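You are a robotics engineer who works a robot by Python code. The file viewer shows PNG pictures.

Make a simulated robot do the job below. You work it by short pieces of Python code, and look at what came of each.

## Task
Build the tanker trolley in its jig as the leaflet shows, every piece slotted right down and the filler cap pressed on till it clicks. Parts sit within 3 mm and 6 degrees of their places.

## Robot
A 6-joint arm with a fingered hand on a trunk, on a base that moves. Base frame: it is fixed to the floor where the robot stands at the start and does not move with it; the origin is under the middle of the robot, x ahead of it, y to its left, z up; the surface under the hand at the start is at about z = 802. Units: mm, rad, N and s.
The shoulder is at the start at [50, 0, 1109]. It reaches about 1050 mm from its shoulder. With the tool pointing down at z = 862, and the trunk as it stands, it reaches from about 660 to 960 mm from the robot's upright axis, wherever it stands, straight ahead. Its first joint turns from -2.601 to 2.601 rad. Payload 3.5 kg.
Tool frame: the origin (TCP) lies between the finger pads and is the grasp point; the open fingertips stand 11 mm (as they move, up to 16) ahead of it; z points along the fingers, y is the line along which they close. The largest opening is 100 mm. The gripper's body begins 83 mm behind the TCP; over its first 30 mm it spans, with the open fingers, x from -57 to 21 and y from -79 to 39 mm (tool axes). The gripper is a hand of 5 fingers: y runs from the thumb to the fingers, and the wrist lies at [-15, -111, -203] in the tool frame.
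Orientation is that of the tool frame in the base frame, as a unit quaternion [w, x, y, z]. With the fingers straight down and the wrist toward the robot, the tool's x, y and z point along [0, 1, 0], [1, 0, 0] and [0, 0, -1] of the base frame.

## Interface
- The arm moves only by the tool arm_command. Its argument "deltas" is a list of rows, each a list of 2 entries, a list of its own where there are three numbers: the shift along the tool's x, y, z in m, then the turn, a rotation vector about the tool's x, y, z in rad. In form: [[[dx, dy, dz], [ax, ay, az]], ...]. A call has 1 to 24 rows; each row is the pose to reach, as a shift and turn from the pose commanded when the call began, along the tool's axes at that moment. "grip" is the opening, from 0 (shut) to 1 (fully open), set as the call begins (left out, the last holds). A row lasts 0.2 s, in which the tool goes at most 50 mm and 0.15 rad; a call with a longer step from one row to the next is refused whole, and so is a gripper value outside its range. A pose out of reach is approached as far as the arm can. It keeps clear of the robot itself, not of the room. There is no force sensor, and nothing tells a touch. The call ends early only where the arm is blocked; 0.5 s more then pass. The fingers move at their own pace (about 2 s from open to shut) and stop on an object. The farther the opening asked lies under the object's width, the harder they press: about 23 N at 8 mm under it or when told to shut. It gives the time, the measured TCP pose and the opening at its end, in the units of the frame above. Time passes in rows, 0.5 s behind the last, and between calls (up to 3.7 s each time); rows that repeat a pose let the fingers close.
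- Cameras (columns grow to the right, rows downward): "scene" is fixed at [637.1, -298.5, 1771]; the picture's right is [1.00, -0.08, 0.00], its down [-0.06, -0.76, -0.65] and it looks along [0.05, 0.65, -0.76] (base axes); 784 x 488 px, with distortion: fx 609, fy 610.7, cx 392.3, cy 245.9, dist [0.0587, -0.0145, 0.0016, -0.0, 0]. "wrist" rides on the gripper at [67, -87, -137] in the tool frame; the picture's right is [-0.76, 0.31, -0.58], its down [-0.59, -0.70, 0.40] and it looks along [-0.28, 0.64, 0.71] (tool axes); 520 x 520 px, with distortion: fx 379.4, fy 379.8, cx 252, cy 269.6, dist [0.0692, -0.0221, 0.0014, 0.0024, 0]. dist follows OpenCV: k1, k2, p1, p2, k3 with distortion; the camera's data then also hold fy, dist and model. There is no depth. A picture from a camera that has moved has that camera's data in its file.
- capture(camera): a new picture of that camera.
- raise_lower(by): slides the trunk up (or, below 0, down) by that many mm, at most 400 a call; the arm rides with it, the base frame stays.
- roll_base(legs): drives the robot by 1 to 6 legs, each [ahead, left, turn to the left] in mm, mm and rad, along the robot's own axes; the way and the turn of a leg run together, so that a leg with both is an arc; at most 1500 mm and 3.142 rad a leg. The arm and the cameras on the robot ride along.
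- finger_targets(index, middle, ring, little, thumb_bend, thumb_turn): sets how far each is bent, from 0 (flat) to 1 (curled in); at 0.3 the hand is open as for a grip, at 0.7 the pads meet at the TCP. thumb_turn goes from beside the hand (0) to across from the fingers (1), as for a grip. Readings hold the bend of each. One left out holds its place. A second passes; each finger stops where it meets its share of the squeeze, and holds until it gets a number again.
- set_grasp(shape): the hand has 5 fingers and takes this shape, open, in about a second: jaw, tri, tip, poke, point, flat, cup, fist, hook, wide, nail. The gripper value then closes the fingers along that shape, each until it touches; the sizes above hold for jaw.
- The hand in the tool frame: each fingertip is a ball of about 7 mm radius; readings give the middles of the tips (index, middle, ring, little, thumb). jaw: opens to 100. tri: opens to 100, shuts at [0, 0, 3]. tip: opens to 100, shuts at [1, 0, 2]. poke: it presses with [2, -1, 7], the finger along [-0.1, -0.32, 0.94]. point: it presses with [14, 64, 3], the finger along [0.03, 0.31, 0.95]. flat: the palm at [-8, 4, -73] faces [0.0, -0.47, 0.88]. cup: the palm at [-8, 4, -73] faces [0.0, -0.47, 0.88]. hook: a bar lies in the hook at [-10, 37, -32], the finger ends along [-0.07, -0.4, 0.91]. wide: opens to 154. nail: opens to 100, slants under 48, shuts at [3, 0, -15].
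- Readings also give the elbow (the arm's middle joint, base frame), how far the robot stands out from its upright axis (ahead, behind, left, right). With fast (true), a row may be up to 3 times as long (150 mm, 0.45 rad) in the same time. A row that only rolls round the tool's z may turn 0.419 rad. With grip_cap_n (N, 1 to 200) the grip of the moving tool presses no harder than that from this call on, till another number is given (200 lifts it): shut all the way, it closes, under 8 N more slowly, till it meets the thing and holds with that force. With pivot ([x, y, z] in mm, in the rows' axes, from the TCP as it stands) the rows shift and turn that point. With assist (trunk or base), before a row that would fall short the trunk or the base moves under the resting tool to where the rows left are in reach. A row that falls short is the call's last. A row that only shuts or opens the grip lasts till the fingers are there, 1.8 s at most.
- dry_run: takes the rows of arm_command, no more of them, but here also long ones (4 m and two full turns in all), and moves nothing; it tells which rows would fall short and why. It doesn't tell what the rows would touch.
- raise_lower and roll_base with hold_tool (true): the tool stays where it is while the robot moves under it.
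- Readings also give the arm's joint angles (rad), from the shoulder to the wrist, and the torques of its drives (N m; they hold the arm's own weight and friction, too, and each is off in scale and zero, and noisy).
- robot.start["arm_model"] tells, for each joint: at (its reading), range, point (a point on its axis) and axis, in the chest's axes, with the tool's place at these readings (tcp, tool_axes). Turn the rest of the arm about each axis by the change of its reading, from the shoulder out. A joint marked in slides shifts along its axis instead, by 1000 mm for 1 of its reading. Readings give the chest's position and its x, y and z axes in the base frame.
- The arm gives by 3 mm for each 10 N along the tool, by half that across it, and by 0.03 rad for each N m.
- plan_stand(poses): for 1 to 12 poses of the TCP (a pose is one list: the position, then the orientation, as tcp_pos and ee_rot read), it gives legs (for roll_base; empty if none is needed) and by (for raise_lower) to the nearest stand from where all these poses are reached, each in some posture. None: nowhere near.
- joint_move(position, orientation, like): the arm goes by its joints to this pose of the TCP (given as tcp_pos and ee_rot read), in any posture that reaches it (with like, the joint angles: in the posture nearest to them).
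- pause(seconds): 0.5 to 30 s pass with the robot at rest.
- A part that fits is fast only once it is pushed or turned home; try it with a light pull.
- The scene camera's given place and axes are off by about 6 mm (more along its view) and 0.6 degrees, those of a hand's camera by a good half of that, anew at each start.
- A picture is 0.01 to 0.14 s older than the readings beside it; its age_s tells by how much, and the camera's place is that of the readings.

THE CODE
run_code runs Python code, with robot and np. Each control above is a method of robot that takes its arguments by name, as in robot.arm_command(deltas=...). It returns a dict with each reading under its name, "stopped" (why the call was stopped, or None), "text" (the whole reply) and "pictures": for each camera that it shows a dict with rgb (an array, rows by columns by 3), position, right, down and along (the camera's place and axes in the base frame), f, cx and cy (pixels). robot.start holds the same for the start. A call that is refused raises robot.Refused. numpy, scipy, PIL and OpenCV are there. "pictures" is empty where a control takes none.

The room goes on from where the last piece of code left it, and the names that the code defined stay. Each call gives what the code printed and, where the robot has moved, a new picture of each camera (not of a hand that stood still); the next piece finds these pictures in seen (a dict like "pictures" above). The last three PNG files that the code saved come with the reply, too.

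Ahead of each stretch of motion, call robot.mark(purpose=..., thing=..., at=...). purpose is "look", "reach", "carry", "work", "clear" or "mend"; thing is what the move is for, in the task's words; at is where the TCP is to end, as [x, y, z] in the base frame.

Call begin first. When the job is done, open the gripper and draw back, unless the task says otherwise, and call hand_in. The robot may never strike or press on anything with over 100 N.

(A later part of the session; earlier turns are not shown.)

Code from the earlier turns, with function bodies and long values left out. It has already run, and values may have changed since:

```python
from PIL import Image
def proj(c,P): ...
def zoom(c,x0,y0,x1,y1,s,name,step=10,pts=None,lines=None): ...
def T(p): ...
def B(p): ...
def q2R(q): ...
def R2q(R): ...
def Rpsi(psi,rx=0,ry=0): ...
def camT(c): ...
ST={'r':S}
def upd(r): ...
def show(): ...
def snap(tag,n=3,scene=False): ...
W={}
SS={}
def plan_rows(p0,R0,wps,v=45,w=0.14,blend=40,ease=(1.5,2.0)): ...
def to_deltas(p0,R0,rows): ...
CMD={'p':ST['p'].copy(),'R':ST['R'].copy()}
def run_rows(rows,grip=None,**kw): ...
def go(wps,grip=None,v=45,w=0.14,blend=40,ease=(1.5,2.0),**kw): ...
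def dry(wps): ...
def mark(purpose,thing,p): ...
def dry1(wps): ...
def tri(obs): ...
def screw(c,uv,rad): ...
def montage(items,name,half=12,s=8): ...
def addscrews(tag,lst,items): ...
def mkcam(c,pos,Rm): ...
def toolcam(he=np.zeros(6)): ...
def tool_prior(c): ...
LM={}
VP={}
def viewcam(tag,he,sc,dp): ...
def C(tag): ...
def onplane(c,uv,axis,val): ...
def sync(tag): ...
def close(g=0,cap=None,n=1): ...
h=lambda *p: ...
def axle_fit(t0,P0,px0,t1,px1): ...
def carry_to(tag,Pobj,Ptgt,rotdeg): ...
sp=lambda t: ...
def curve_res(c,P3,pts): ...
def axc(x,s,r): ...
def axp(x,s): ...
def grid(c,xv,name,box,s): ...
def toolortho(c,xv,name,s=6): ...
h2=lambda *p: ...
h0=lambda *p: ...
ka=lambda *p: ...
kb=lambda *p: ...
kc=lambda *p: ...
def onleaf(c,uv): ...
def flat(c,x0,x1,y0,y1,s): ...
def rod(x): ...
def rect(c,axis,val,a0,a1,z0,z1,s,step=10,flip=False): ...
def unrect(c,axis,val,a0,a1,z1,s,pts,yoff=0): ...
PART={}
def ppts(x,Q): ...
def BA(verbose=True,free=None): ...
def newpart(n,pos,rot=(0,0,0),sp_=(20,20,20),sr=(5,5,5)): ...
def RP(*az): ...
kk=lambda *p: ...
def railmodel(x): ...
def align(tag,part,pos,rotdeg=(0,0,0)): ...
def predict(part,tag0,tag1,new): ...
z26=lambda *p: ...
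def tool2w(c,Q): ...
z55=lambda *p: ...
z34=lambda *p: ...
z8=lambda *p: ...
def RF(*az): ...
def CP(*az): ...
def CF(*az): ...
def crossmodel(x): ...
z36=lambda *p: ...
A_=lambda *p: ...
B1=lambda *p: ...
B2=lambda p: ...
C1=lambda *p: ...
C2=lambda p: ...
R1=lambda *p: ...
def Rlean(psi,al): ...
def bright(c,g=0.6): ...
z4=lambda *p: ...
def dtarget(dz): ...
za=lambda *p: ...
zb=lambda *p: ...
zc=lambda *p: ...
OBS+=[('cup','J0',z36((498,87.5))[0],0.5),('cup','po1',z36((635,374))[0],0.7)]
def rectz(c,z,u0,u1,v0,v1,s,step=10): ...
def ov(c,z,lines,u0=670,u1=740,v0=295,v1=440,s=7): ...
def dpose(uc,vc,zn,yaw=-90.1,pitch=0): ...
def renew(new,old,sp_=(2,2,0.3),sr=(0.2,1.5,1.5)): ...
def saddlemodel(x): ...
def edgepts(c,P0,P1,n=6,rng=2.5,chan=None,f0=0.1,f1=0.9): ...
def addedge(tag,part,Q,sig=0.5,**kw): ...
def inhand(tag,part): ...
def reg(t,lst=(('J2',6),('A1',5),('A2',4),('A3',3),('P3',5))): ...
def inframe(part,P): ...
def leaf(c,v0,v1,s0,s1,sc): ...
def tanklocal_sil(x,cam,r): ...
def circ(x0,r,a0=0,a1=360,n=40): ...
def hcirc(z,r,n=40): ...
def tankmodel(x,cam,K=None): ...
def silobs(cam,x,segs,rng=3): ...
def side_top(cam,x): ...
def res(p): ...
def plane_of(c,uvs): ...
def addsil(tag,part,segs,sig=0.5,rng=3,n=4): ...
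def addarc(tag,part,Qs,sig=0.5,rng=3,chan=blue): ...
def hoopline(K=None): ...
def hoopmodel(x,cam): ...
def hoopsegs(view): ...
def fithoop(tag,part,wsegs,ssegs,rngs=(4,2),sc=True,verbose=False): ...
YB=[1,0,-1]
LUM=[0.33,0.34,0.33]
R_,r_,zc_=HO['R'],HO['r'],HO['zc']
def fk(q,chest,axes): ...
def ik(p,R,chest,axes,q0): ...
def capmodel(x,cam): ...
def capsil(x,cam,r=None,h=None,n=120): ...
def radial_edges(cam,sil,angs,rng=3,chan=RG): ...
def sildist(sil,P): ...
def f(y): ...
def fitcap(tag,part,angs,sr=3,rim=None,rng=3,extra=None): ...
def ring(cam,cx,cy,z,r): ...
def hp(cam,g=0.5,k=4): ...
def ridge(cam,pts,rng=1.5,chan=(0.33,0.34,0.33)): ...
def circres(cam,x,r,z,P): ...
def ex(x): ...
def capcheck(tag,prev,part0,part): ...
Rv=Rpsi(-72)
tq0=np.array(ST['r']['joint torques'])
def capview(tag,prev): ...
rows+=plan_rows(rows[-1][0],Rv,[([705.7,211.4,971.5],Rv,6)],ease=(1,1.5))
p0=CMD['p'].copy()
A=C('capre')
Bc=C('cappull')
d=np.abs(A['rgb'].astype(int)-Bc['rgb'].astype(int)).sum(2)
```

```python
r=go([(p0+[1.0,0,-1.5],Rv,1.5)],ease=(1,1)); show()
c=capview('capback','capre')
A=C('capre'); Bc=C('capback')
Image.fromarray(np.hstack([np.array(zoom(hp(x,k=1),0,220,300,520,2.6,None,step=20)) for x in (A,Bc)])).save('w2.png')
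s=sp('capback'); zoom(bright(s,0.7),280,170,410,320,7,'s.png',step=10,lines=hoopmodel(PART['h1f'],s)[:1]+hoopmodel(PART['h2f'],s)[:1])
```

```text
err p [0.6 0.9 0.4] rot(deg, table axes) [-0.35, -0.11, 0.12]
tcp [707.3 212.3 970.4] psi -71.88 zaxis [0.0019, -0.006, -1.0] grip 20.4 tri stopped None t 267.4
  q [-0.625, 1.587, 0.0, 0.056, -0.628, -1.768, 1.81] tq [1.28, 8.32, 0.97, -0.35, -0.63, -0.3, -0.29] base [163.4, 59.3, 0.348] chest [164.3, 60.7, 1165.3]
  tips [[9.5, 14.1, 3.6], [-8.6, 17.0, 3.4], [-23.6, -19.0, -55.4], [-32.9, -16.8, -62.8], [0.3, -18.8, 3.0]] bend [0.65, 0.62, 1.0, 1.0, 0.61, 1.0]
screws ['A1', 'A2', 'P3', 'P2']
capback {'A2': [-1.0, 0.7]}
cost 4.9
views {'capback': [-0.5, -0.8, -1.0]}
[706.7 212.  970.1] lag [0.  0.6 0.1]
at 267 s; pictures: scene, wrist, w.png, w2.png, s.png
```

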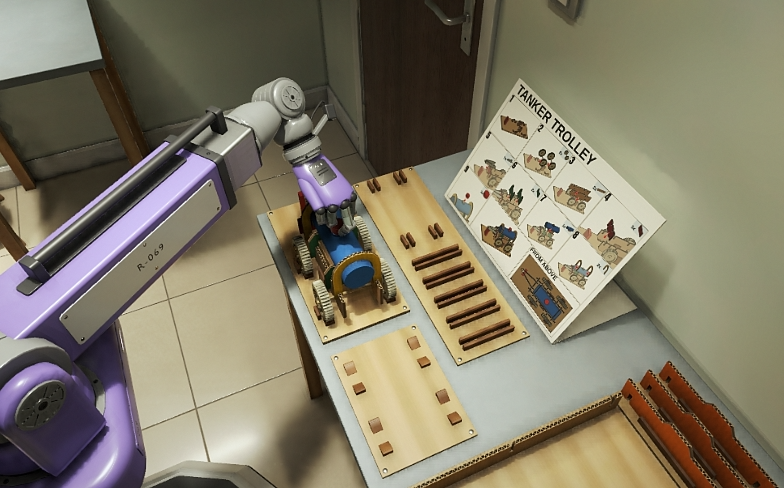

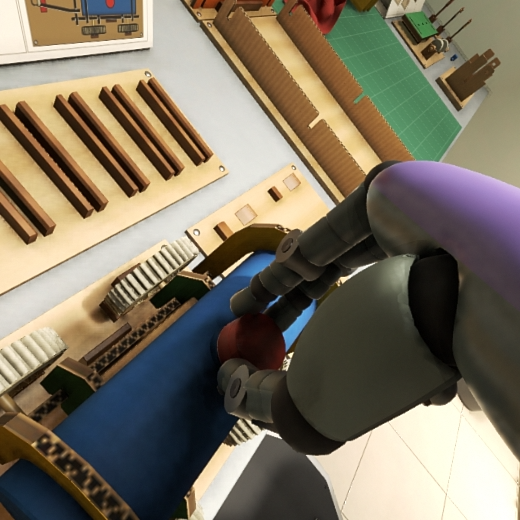

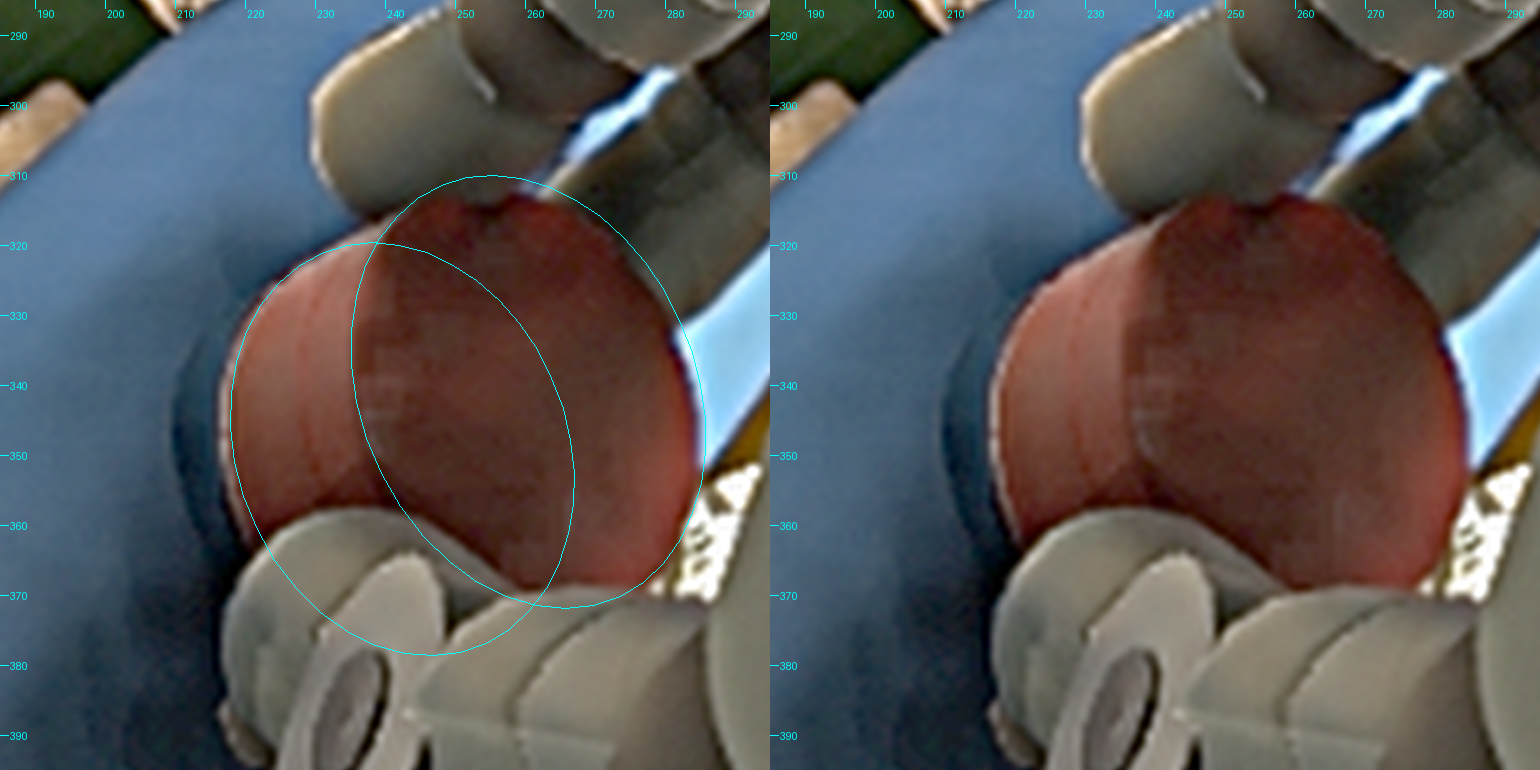

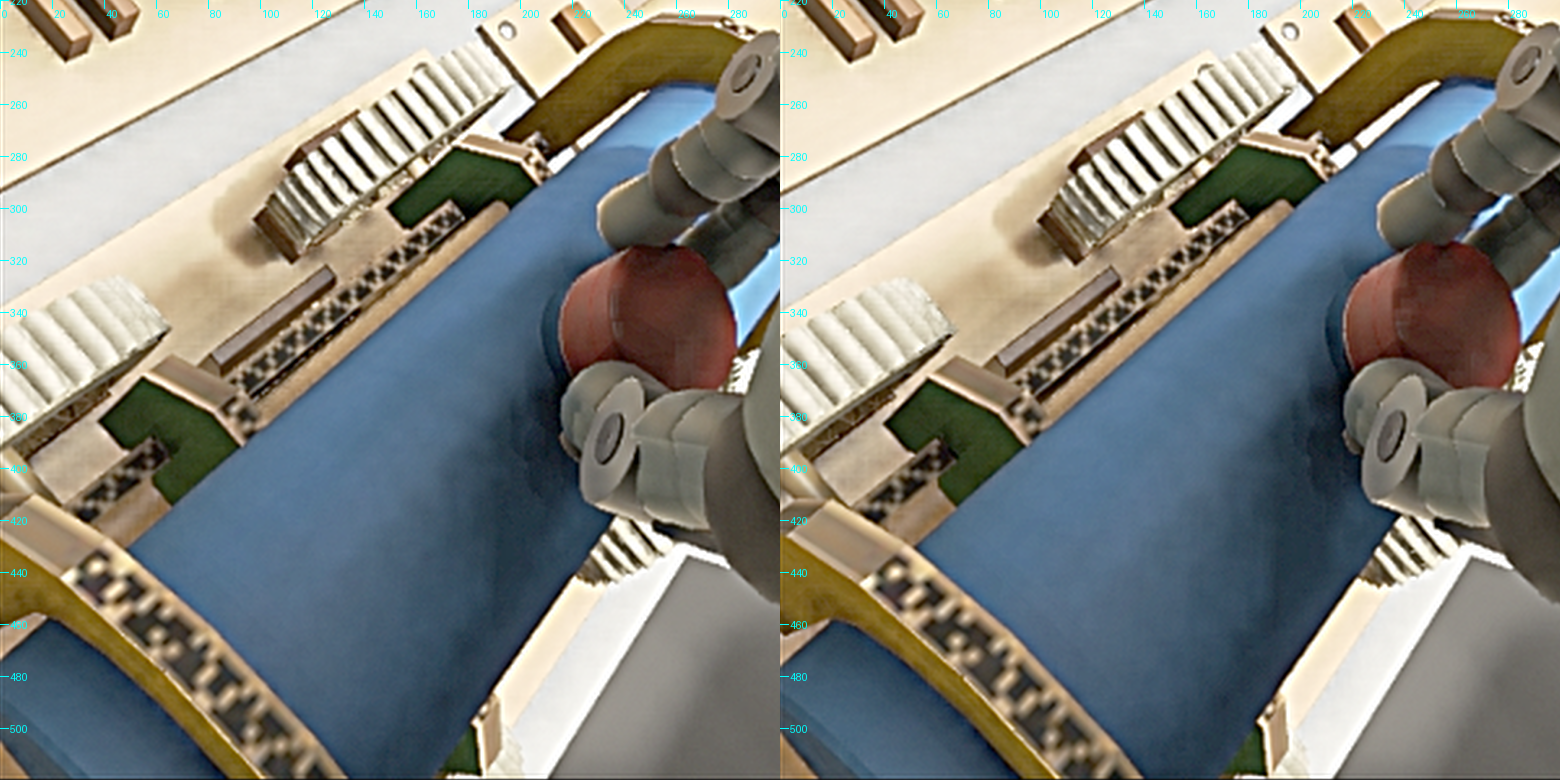

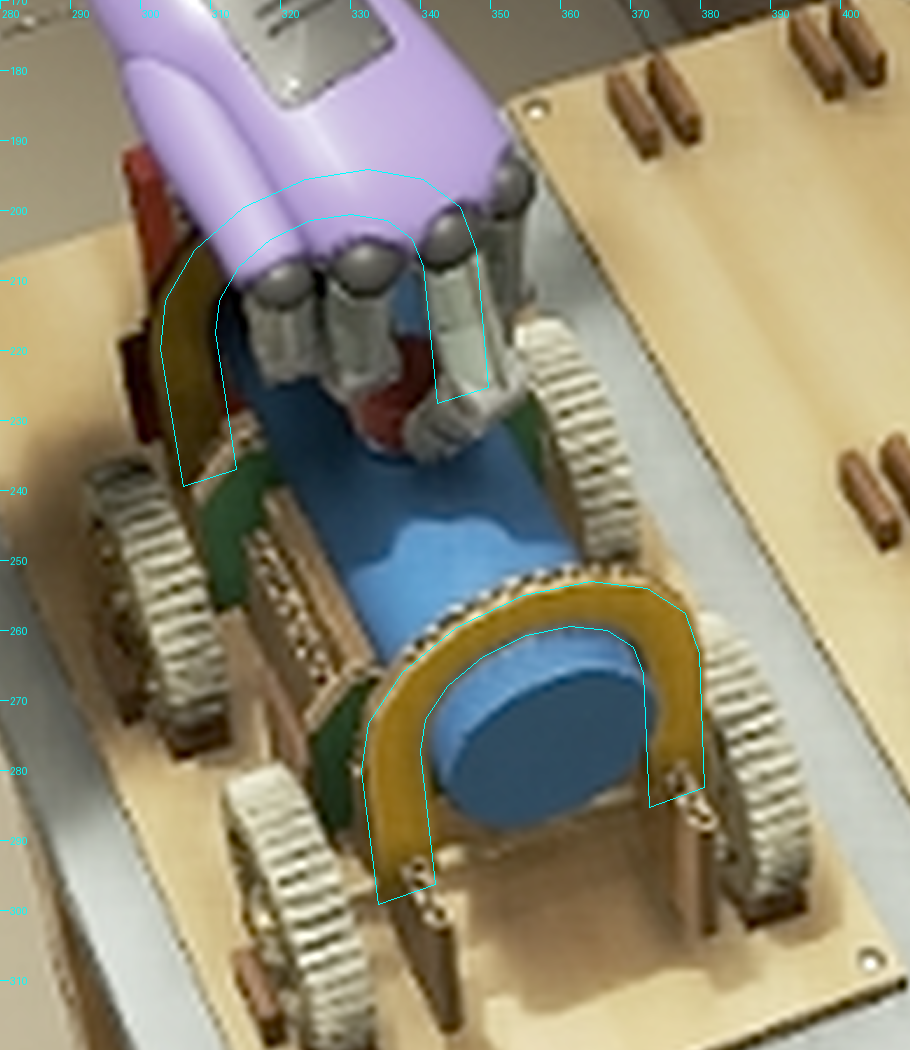

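```python
p0=CMD['p'].copy()
end=np.array([715,350,1090.]); Re=Rpsi(-58,0,3)
wps=[(p0+[0,0,45],Rv,14),(p0+[3,35,95],Rpsi(-68,0,1),35),(end,Re,40)]
print(dry1(wps))
mark('clear','filler cap',end)
rows=[(p0+[0,0,0.5],Rv),(p0+[0,0,1.0],Rv),(p0+[0,0,1.5],Rv)]+plan_rows(p0+[0,0,1.5],Rv,wps,ease=(1.5,2))
r=run_rows(rows,grip=0.65); show()
snap('final',8,True); W['final']['sig']=(1.2,0.002)
c=C('final')
print({n:np.round(proj(c,[LM[n]])[0]).tolist() for n in LM if n[0] in 'JAP' and (np.abs(proj(c,[LM[n]])[0]-260)<260).all()})
zoom(bright(c,0.7),0,0,520,520,2,'w.png',step=20,pts=[proj(c,[LM[n]])[0] for n in LM if n[0] in 'JAP'])
s=sp('final'); zoom(bright(s,0.75),270,165,410,330,7,'s.png',step=10)
zoom(bright(s,0.75),270,165,410,330,7,'w2.png',step=10,lines=hoopmodel(PART['h1f'],s)[:1]+hoopmodel(PART['h2f'],s)[:1]+capmodel(PART['capS'],s)+tankmodel(PART['tkF'],s)[1:2])
```

```text
every row is in reach
err p [ 1.9  0.8 -0.4] rot(deg, table axes) [0.07, -0.05, 0.05]
tcp [ 716.9  350.8 1089.6] psi -57.95 zaxis [0.0452, 0.029, -0.9986] grip 66.1 tri stopped None t 271.7
  q [-0.81, 1.782, 0.0, 0.129, -0.663, -1.847, 1.674] tq [1.23, 10.45, 1.18, 3.68, -0.75, -0.03, -0.2] base [163.4, 59.3, 0.348] chest [164.3, 61.0, 1165.3]
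  tips [[9.0, 38.8, 3.9], [-8.9, 40.0, 3.8], [-24.5, -16.8, -40.8], [-32.8, -16.5, -49.3], [-1.1, -39.8, 3.3]] bend [0.43, 0.44, 0.93, 0.96, 0.44, 1.0]
{'A0': [318.0, 363.0], 'A2': [341.0, 239.0], 'A3': [386.0, 309.0], 'J2': [244.0, 280.0], 'J3': [302.0, 380.0], 'P2': [248.0, 169.0], 'P3': [288.0, 234.0], 'A1': [265.0, 273.0]}
at 272 s; pictures: scene, wrist, w.png, s.png, w2.png
```

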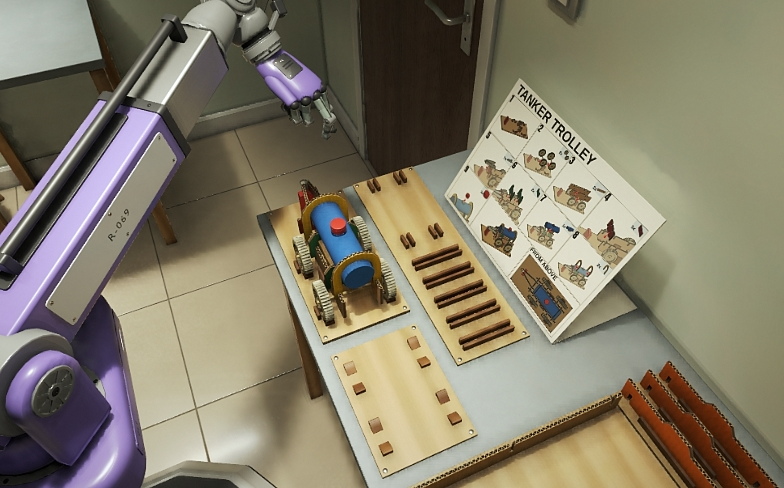

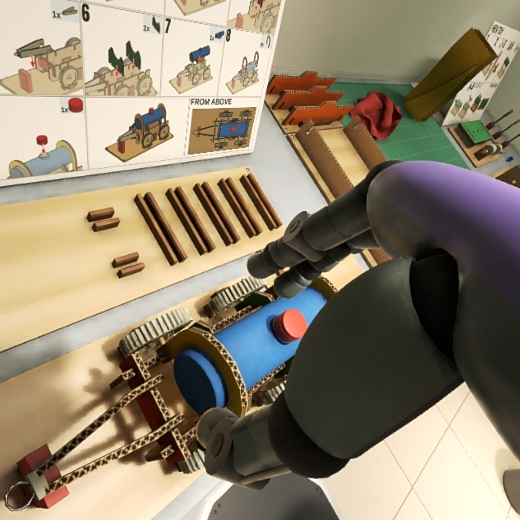

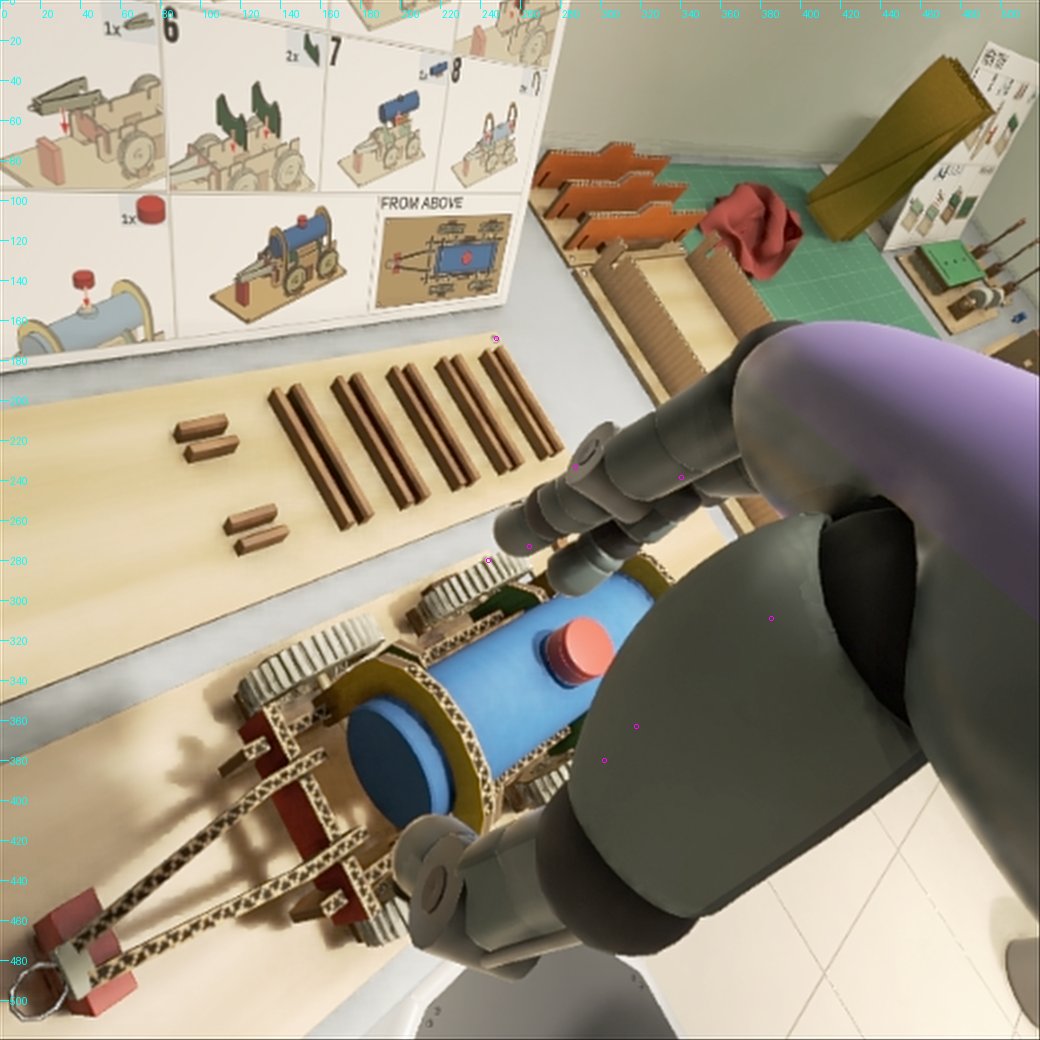

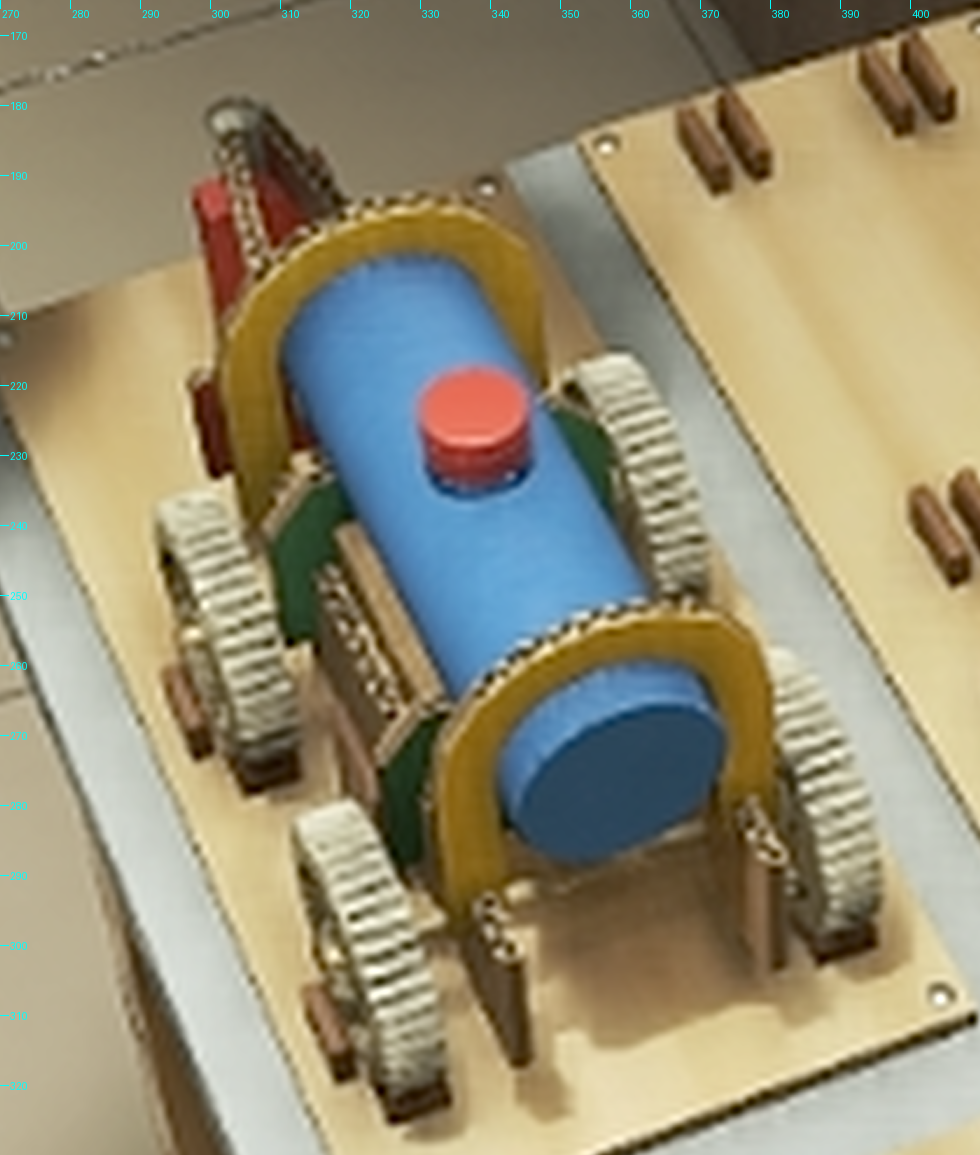

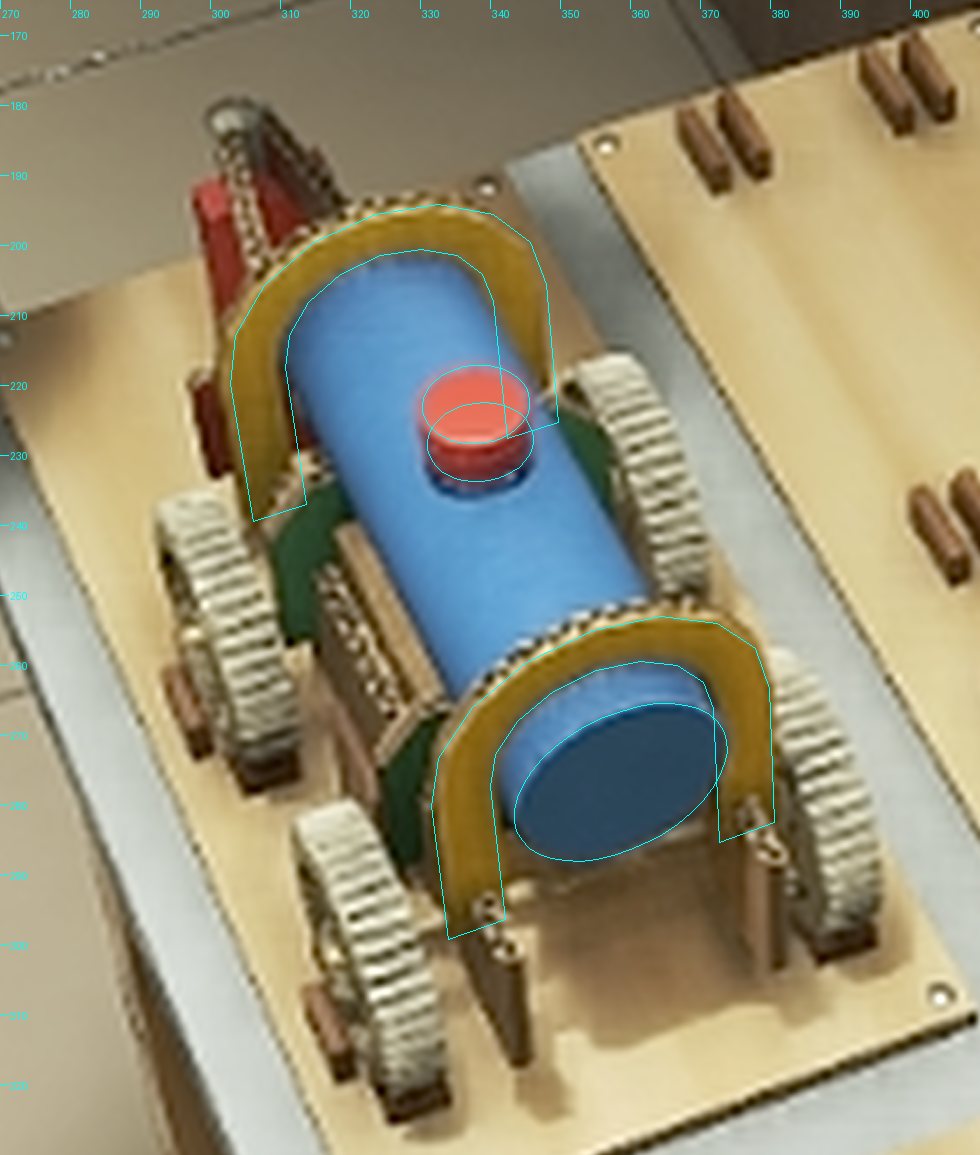

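```python
c=reg('final',[('P2',3)]); s=sp('final')
o,i=hoopsegs(0)
ssF=[(CP((-R_,25),(-R_,zc_)),YB),(CP((R_,30),(R_,zc_)),LUM),(CP(i[2],i[3]),YB),(CP(i[3],i[4]),YB),(CP(i[4],i[5]),YB),(CP(i[5],i[6]),YB),(CP(i[6],i[7]),YB),(CP(i[1],i[2]),YB),(CP(o[1],o[2]),YB)]
wsF=[(CF(i[1],i[2]),YB),(CF(i[2],i[3]),YB),(CF(i[3],i[4]),YB),(CF(i[4],i[5]),YB),(CF(i[5],i[6]),YB),(CF((r_,20),(r_,zc_)),YB)]
newpart('h1z',[705,290.8,869.2],(0,0,-0.3),sp_=(3,0.7,3),sr=(3,2,0.7)); fithoop('final','h1z',wsF,ssF,rngs=(2.5,1.5))
print('front hoop centre',ppts(PART['h1z'],[[0,0,56]]))
ssR=[(CP((-R_,35),(-R_,zc_)),YB),(CP((R_,30),(R_,zc_)),LUM),(CP((-r_,15),(-r_,zc_)),YB),(CP(i[2],i[3]),YB),(CP(i[3],i[4]),YB),(CP(i[4],i[5]),YB),(CP(i[5],i[6]),YB),(CP(i[6],i[7]),YB),(CP(i[1],i[2]),YB),(CP(o[1],o[2]),YB)]
for t in ('rolled','final'):
    newpart('h2z',[703.6,134.7,869.0],(0,0,-0.4),sp_=(3,0.7,3),sr=(1.5,2,0.7))
    import io,contextlib
    with contextlib.redirect_stdout(io.StringIO()): fithoop(t,'h2z',[],ssR,rngs=(2.5,1.5))
    print(t,'rear hoop',PART['h2z'][:3],np.degrees(PART['h2z'][3:]),ppts(PART['h2z'],[[0,0,56]]))
newpart('capz',[704.2,211.9,958.4],sp_=(3,3,2))
Ps=radial_edges(s,capsil(PART['capz'],s),list(range(0,360,20)),rng=2)
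Pw=fitcap('final','capz',list(range(100,350,15)),sr=2,rng=2,extra=lambda x:(sildist(capsil(x,s),Ps)-0.3)/0.3)
zoom(bright(c,0.7),130,260,350,480,5,'w.png',step=10,lines=hoopmodel(PART['h1z'],c)[1:]+hoopmodel(PART['h2z'],c)[1:]+capmodel(PART['capz'],c))
a=np.array(zoom(bright(sp('rolled'),0.75),280,170,410,325,6,None,step=10)); b=np.array(zoom(bright(s,0.75),280,170,410,325,6,None,step=10))
Image.fromarray(np.hstack([a,b])).save('s.png')
```

```text
screws ['P2']
cost 4.1
views {'final': [0.1, 1.5, -1.8]}
S:final h1z [-0.1, -0.2, -0.2, -0.3]
S:final h1z [-0.1, -0.2, -0.1, 0.1]
S:final h1z [-0.1, 0.1, -0.0, -0.1]
S:final h1z [-0.2, -0.1, 0.1, -0.0]
S:final h1z [-0.1, 0.1, 0.1, -0.0]
S:final h1z [-0.1, -0.0, 0.1, -0.1]
S:final h1z [-0.1, 0.0, 0.0, 0.0]
S:final h1z [-0.4, -0.2, 0.0, -0.0]
S:final h1z [0.3, 0.4, 0.4, 0.2]
final h1z [0.2, 0.1, 0.1, 0.1]
final h1z [-0.1, -0.1, -0.1, -0.2]
final h1z [-0.2, -0.1, -0.1, -0.1]
final h1z [-0.0, -0.0, 0.0, 0.0]
final h1z [0.2, 0.2, 0.3, 0.2]
final h1z [-0.1, -0.7, 0.0, 0.8]
cost 7.9
views {}
h1z [703.8 291.2 866.9] [-1.23, -0.23, -0.91] sd [0.5 0.7 0.2] [0.46, 0.61, 0.32]
front hoop centre [[703.6 292.4 922.9]]
rolled rear hoop [703.1 134.6 869.1] [-0.3 -0.5 -0.4] [[702.6 134.9 925.1]]
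final rear hoop [705.2 134.6 869.6] [-0.1 -0.5 -0.4] [[704.7 134.7 925.6]]
capz [704.4 214.4 954.4] [-3.1 -0.3] sd [0.2 0.4 0.3] [2.6 1.6] [ 0.1  1.2  0.6  0.5  0.6  1.  -0.5  0.6  0.1 -0.   0.3  0.8  1.   1.1  1.   0.9  1. ]
at 272 s; pictures: w.png, s.png
```

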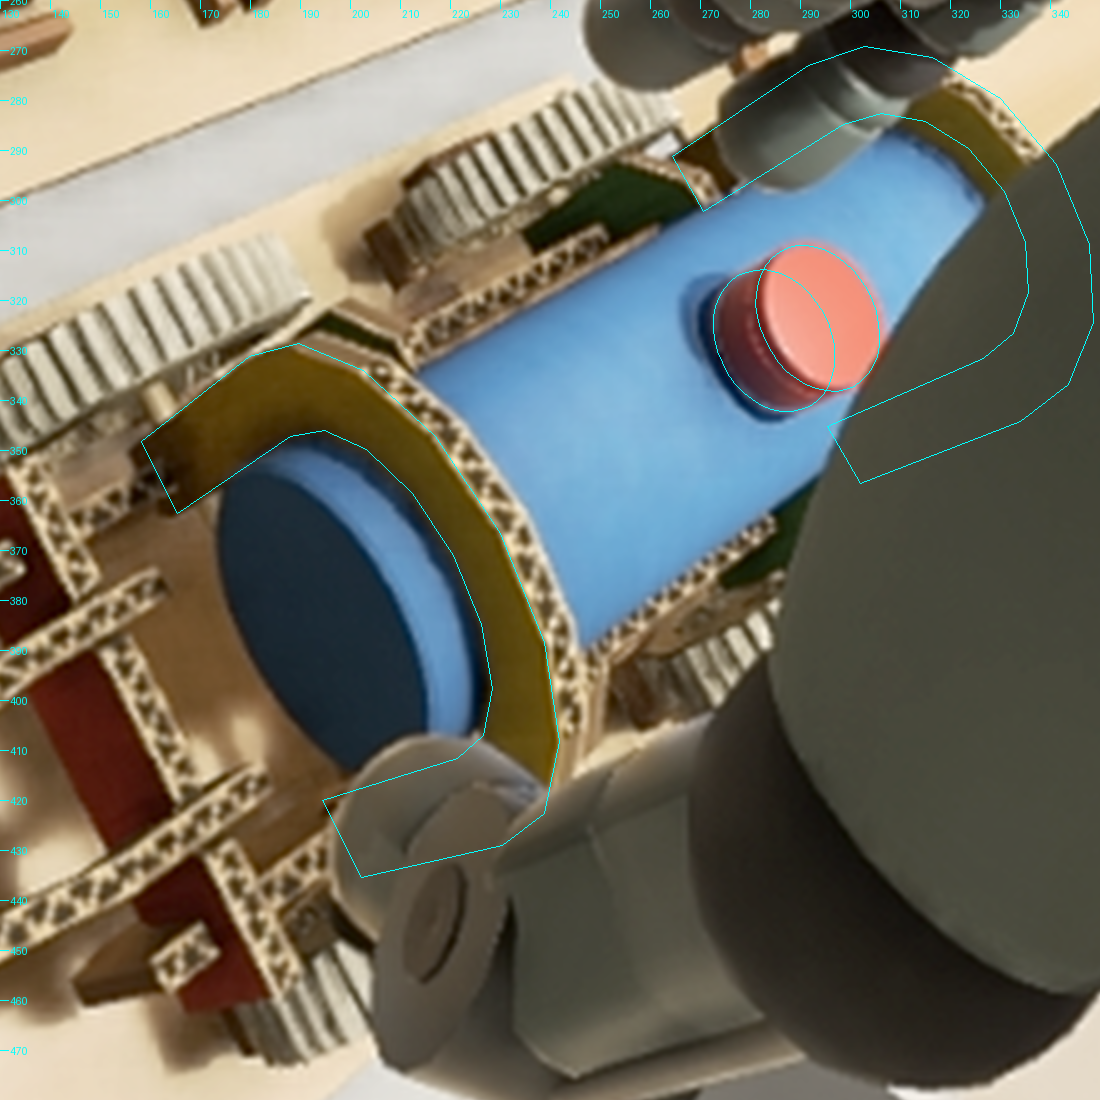

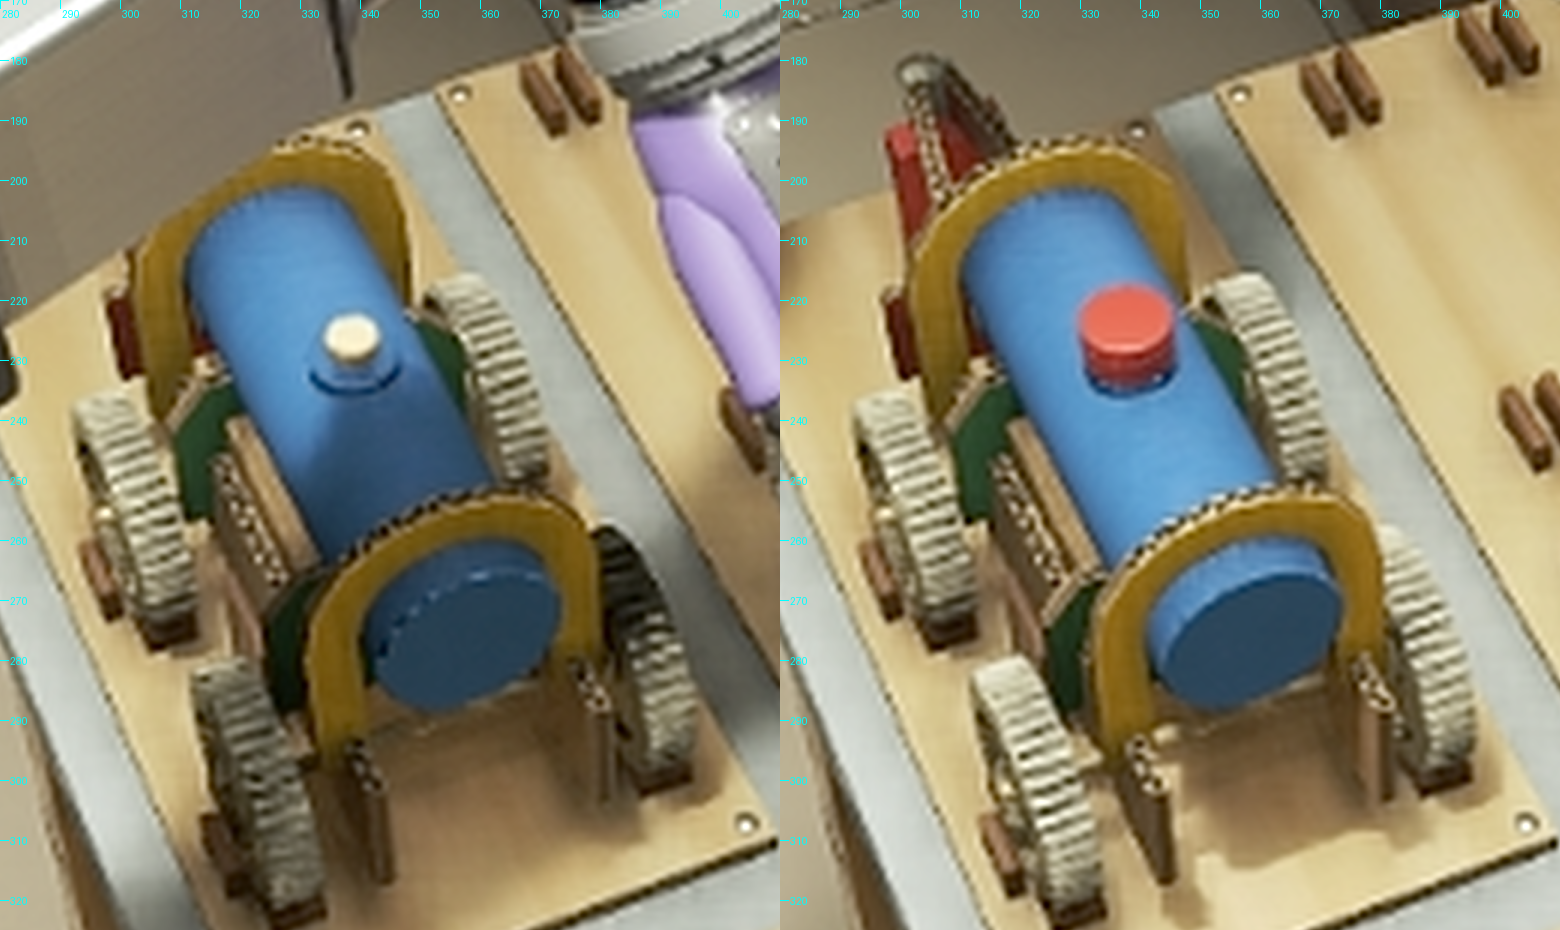

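```python
OBS[:]=[o_ for o_ in OBS if o_[0]!='final']; VP['final']=np.zeros(6); c=C('final')
newpart('h1z',[705,290.8,869.2],(0,0,-0.3),sp_=(3,0.7,3),sr=(3,2,0.7))
with contextlib.redirect_stdout(io.StringIO()): fithoop('final','h1z',wsF,ssF,rngs=(2.5,1.5))
print('front hoop',PART['h1z'][:3],np.degrees(PART['h1z'][3:]),ppts(PART['h1z'],[[0,0,56]]))
newpart('capz',[704.2,211.9,958.4],sp_=(3,3,2))
Pw=fitcap('final','capz',list(range(100,350,15)),sr=2,rng=2,extra=lambda x:(sildist(capsil(x,s),Ps)-0.3)/0.3)
a=rectz(bright(c,0.7),886,620,790,100,470,4); Image.fromarray(a).save('w.png')
d=np.abs(SS['final']['rgb'].astype(int)-SS['h1over']['rgb'].astype(int)).sum(2)
Image.fromarray(np.clip(d*2,0,255).astype(np.uint8)).resize((1568,976)).save('s.png')
```

```text
front hoop [702.9 290.8 868.6] [-0.4  0.3 -0.7] [[703.2 291.2 924.6]]
capz [704.2 212.4 956.6] [-3.5 -0.6] sd [0.2 0.4 0.3] [2.7 1.8] [-0.1  1.1  0.4  0.4  0.5  0.9 -0.5  0.7  0.3  0.2  0.4  0.9  1.2  1.2  1.1  1.   1.1]
at 272 s; pictures: w.png, s.png
```

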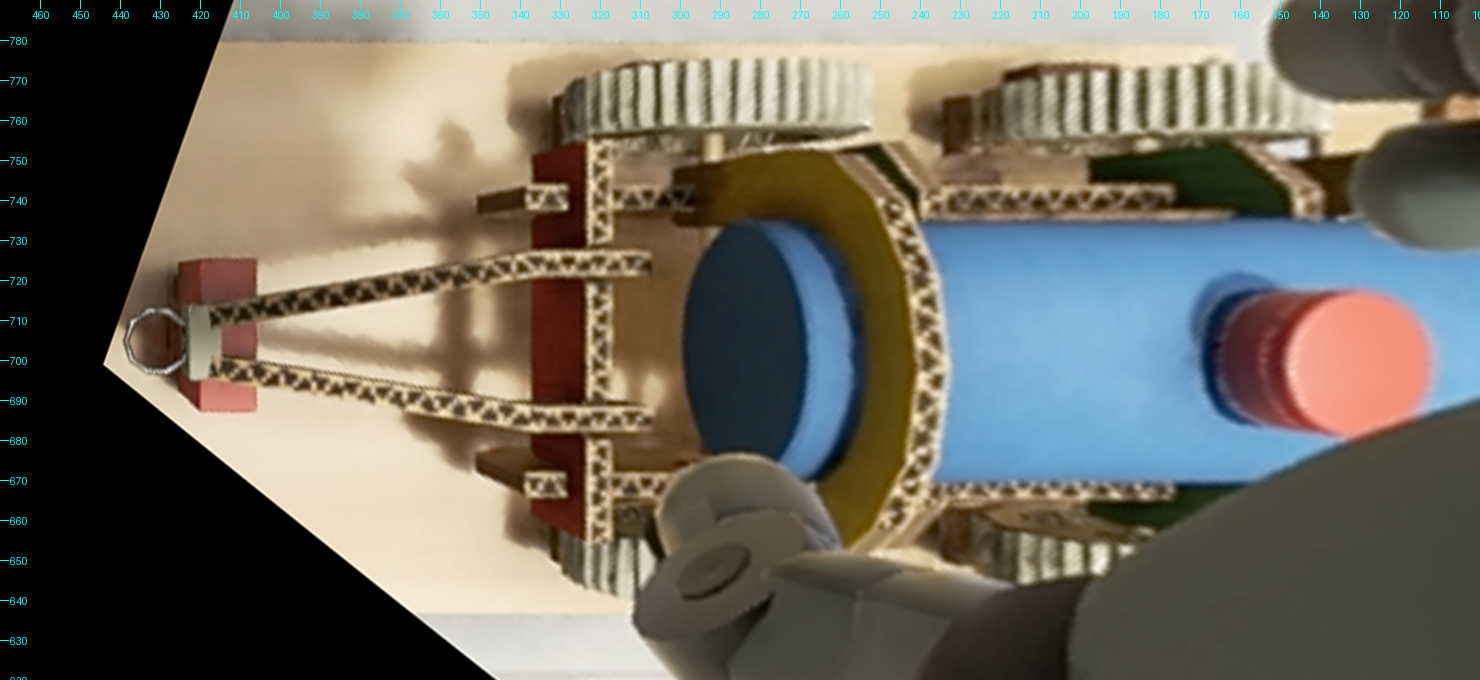

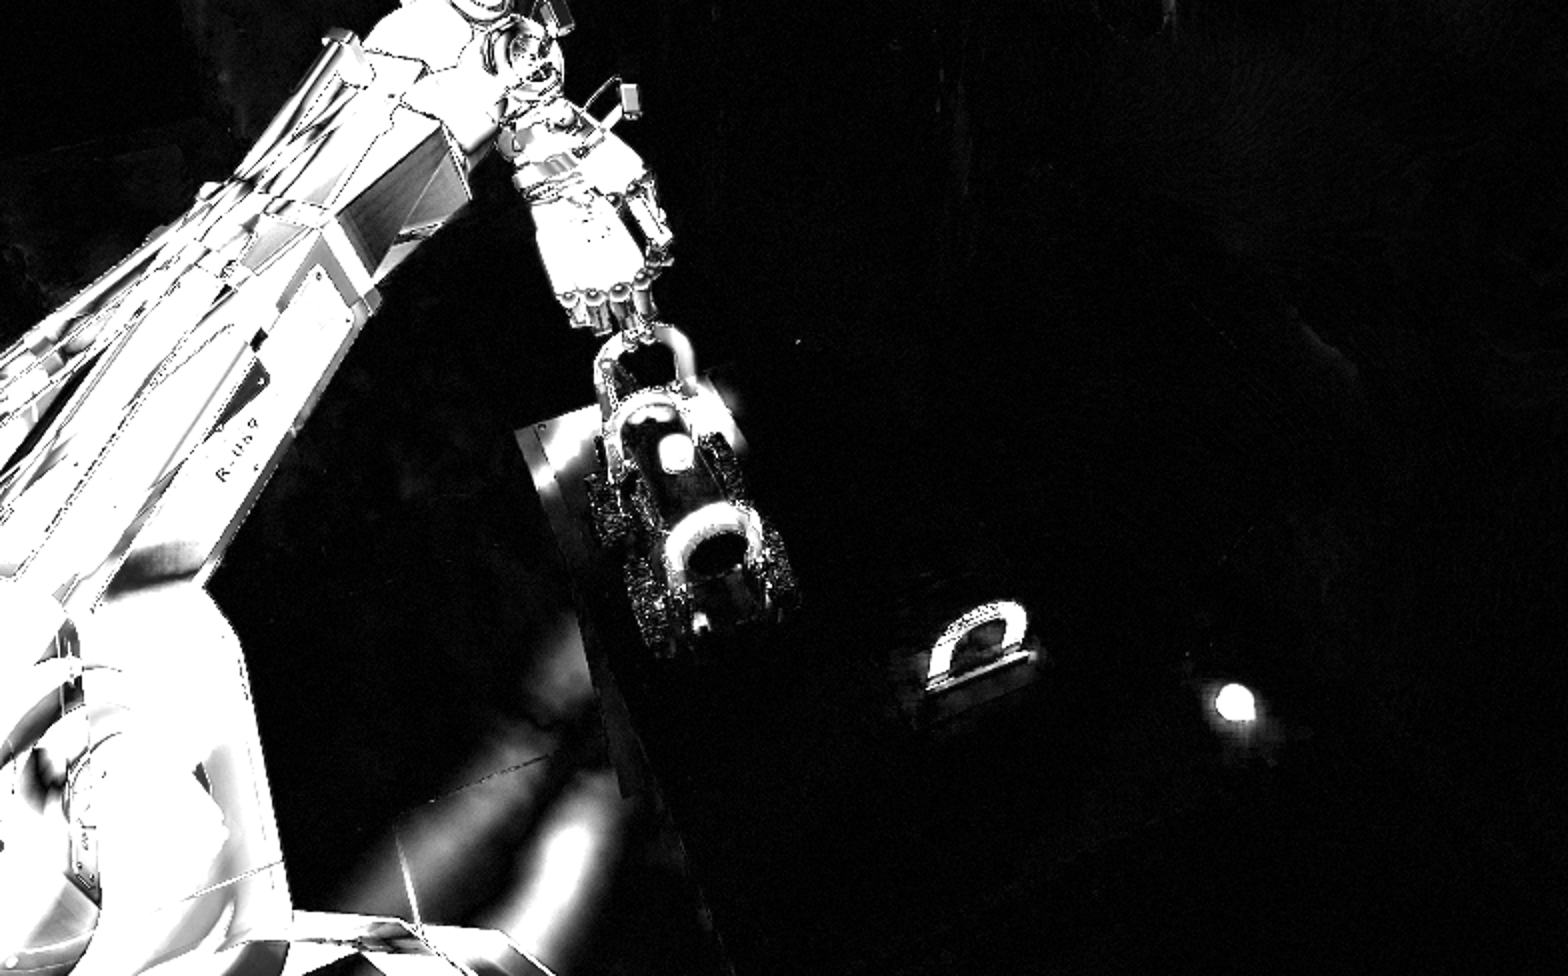

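Request:
hand_in()

```text
Handed in.
```

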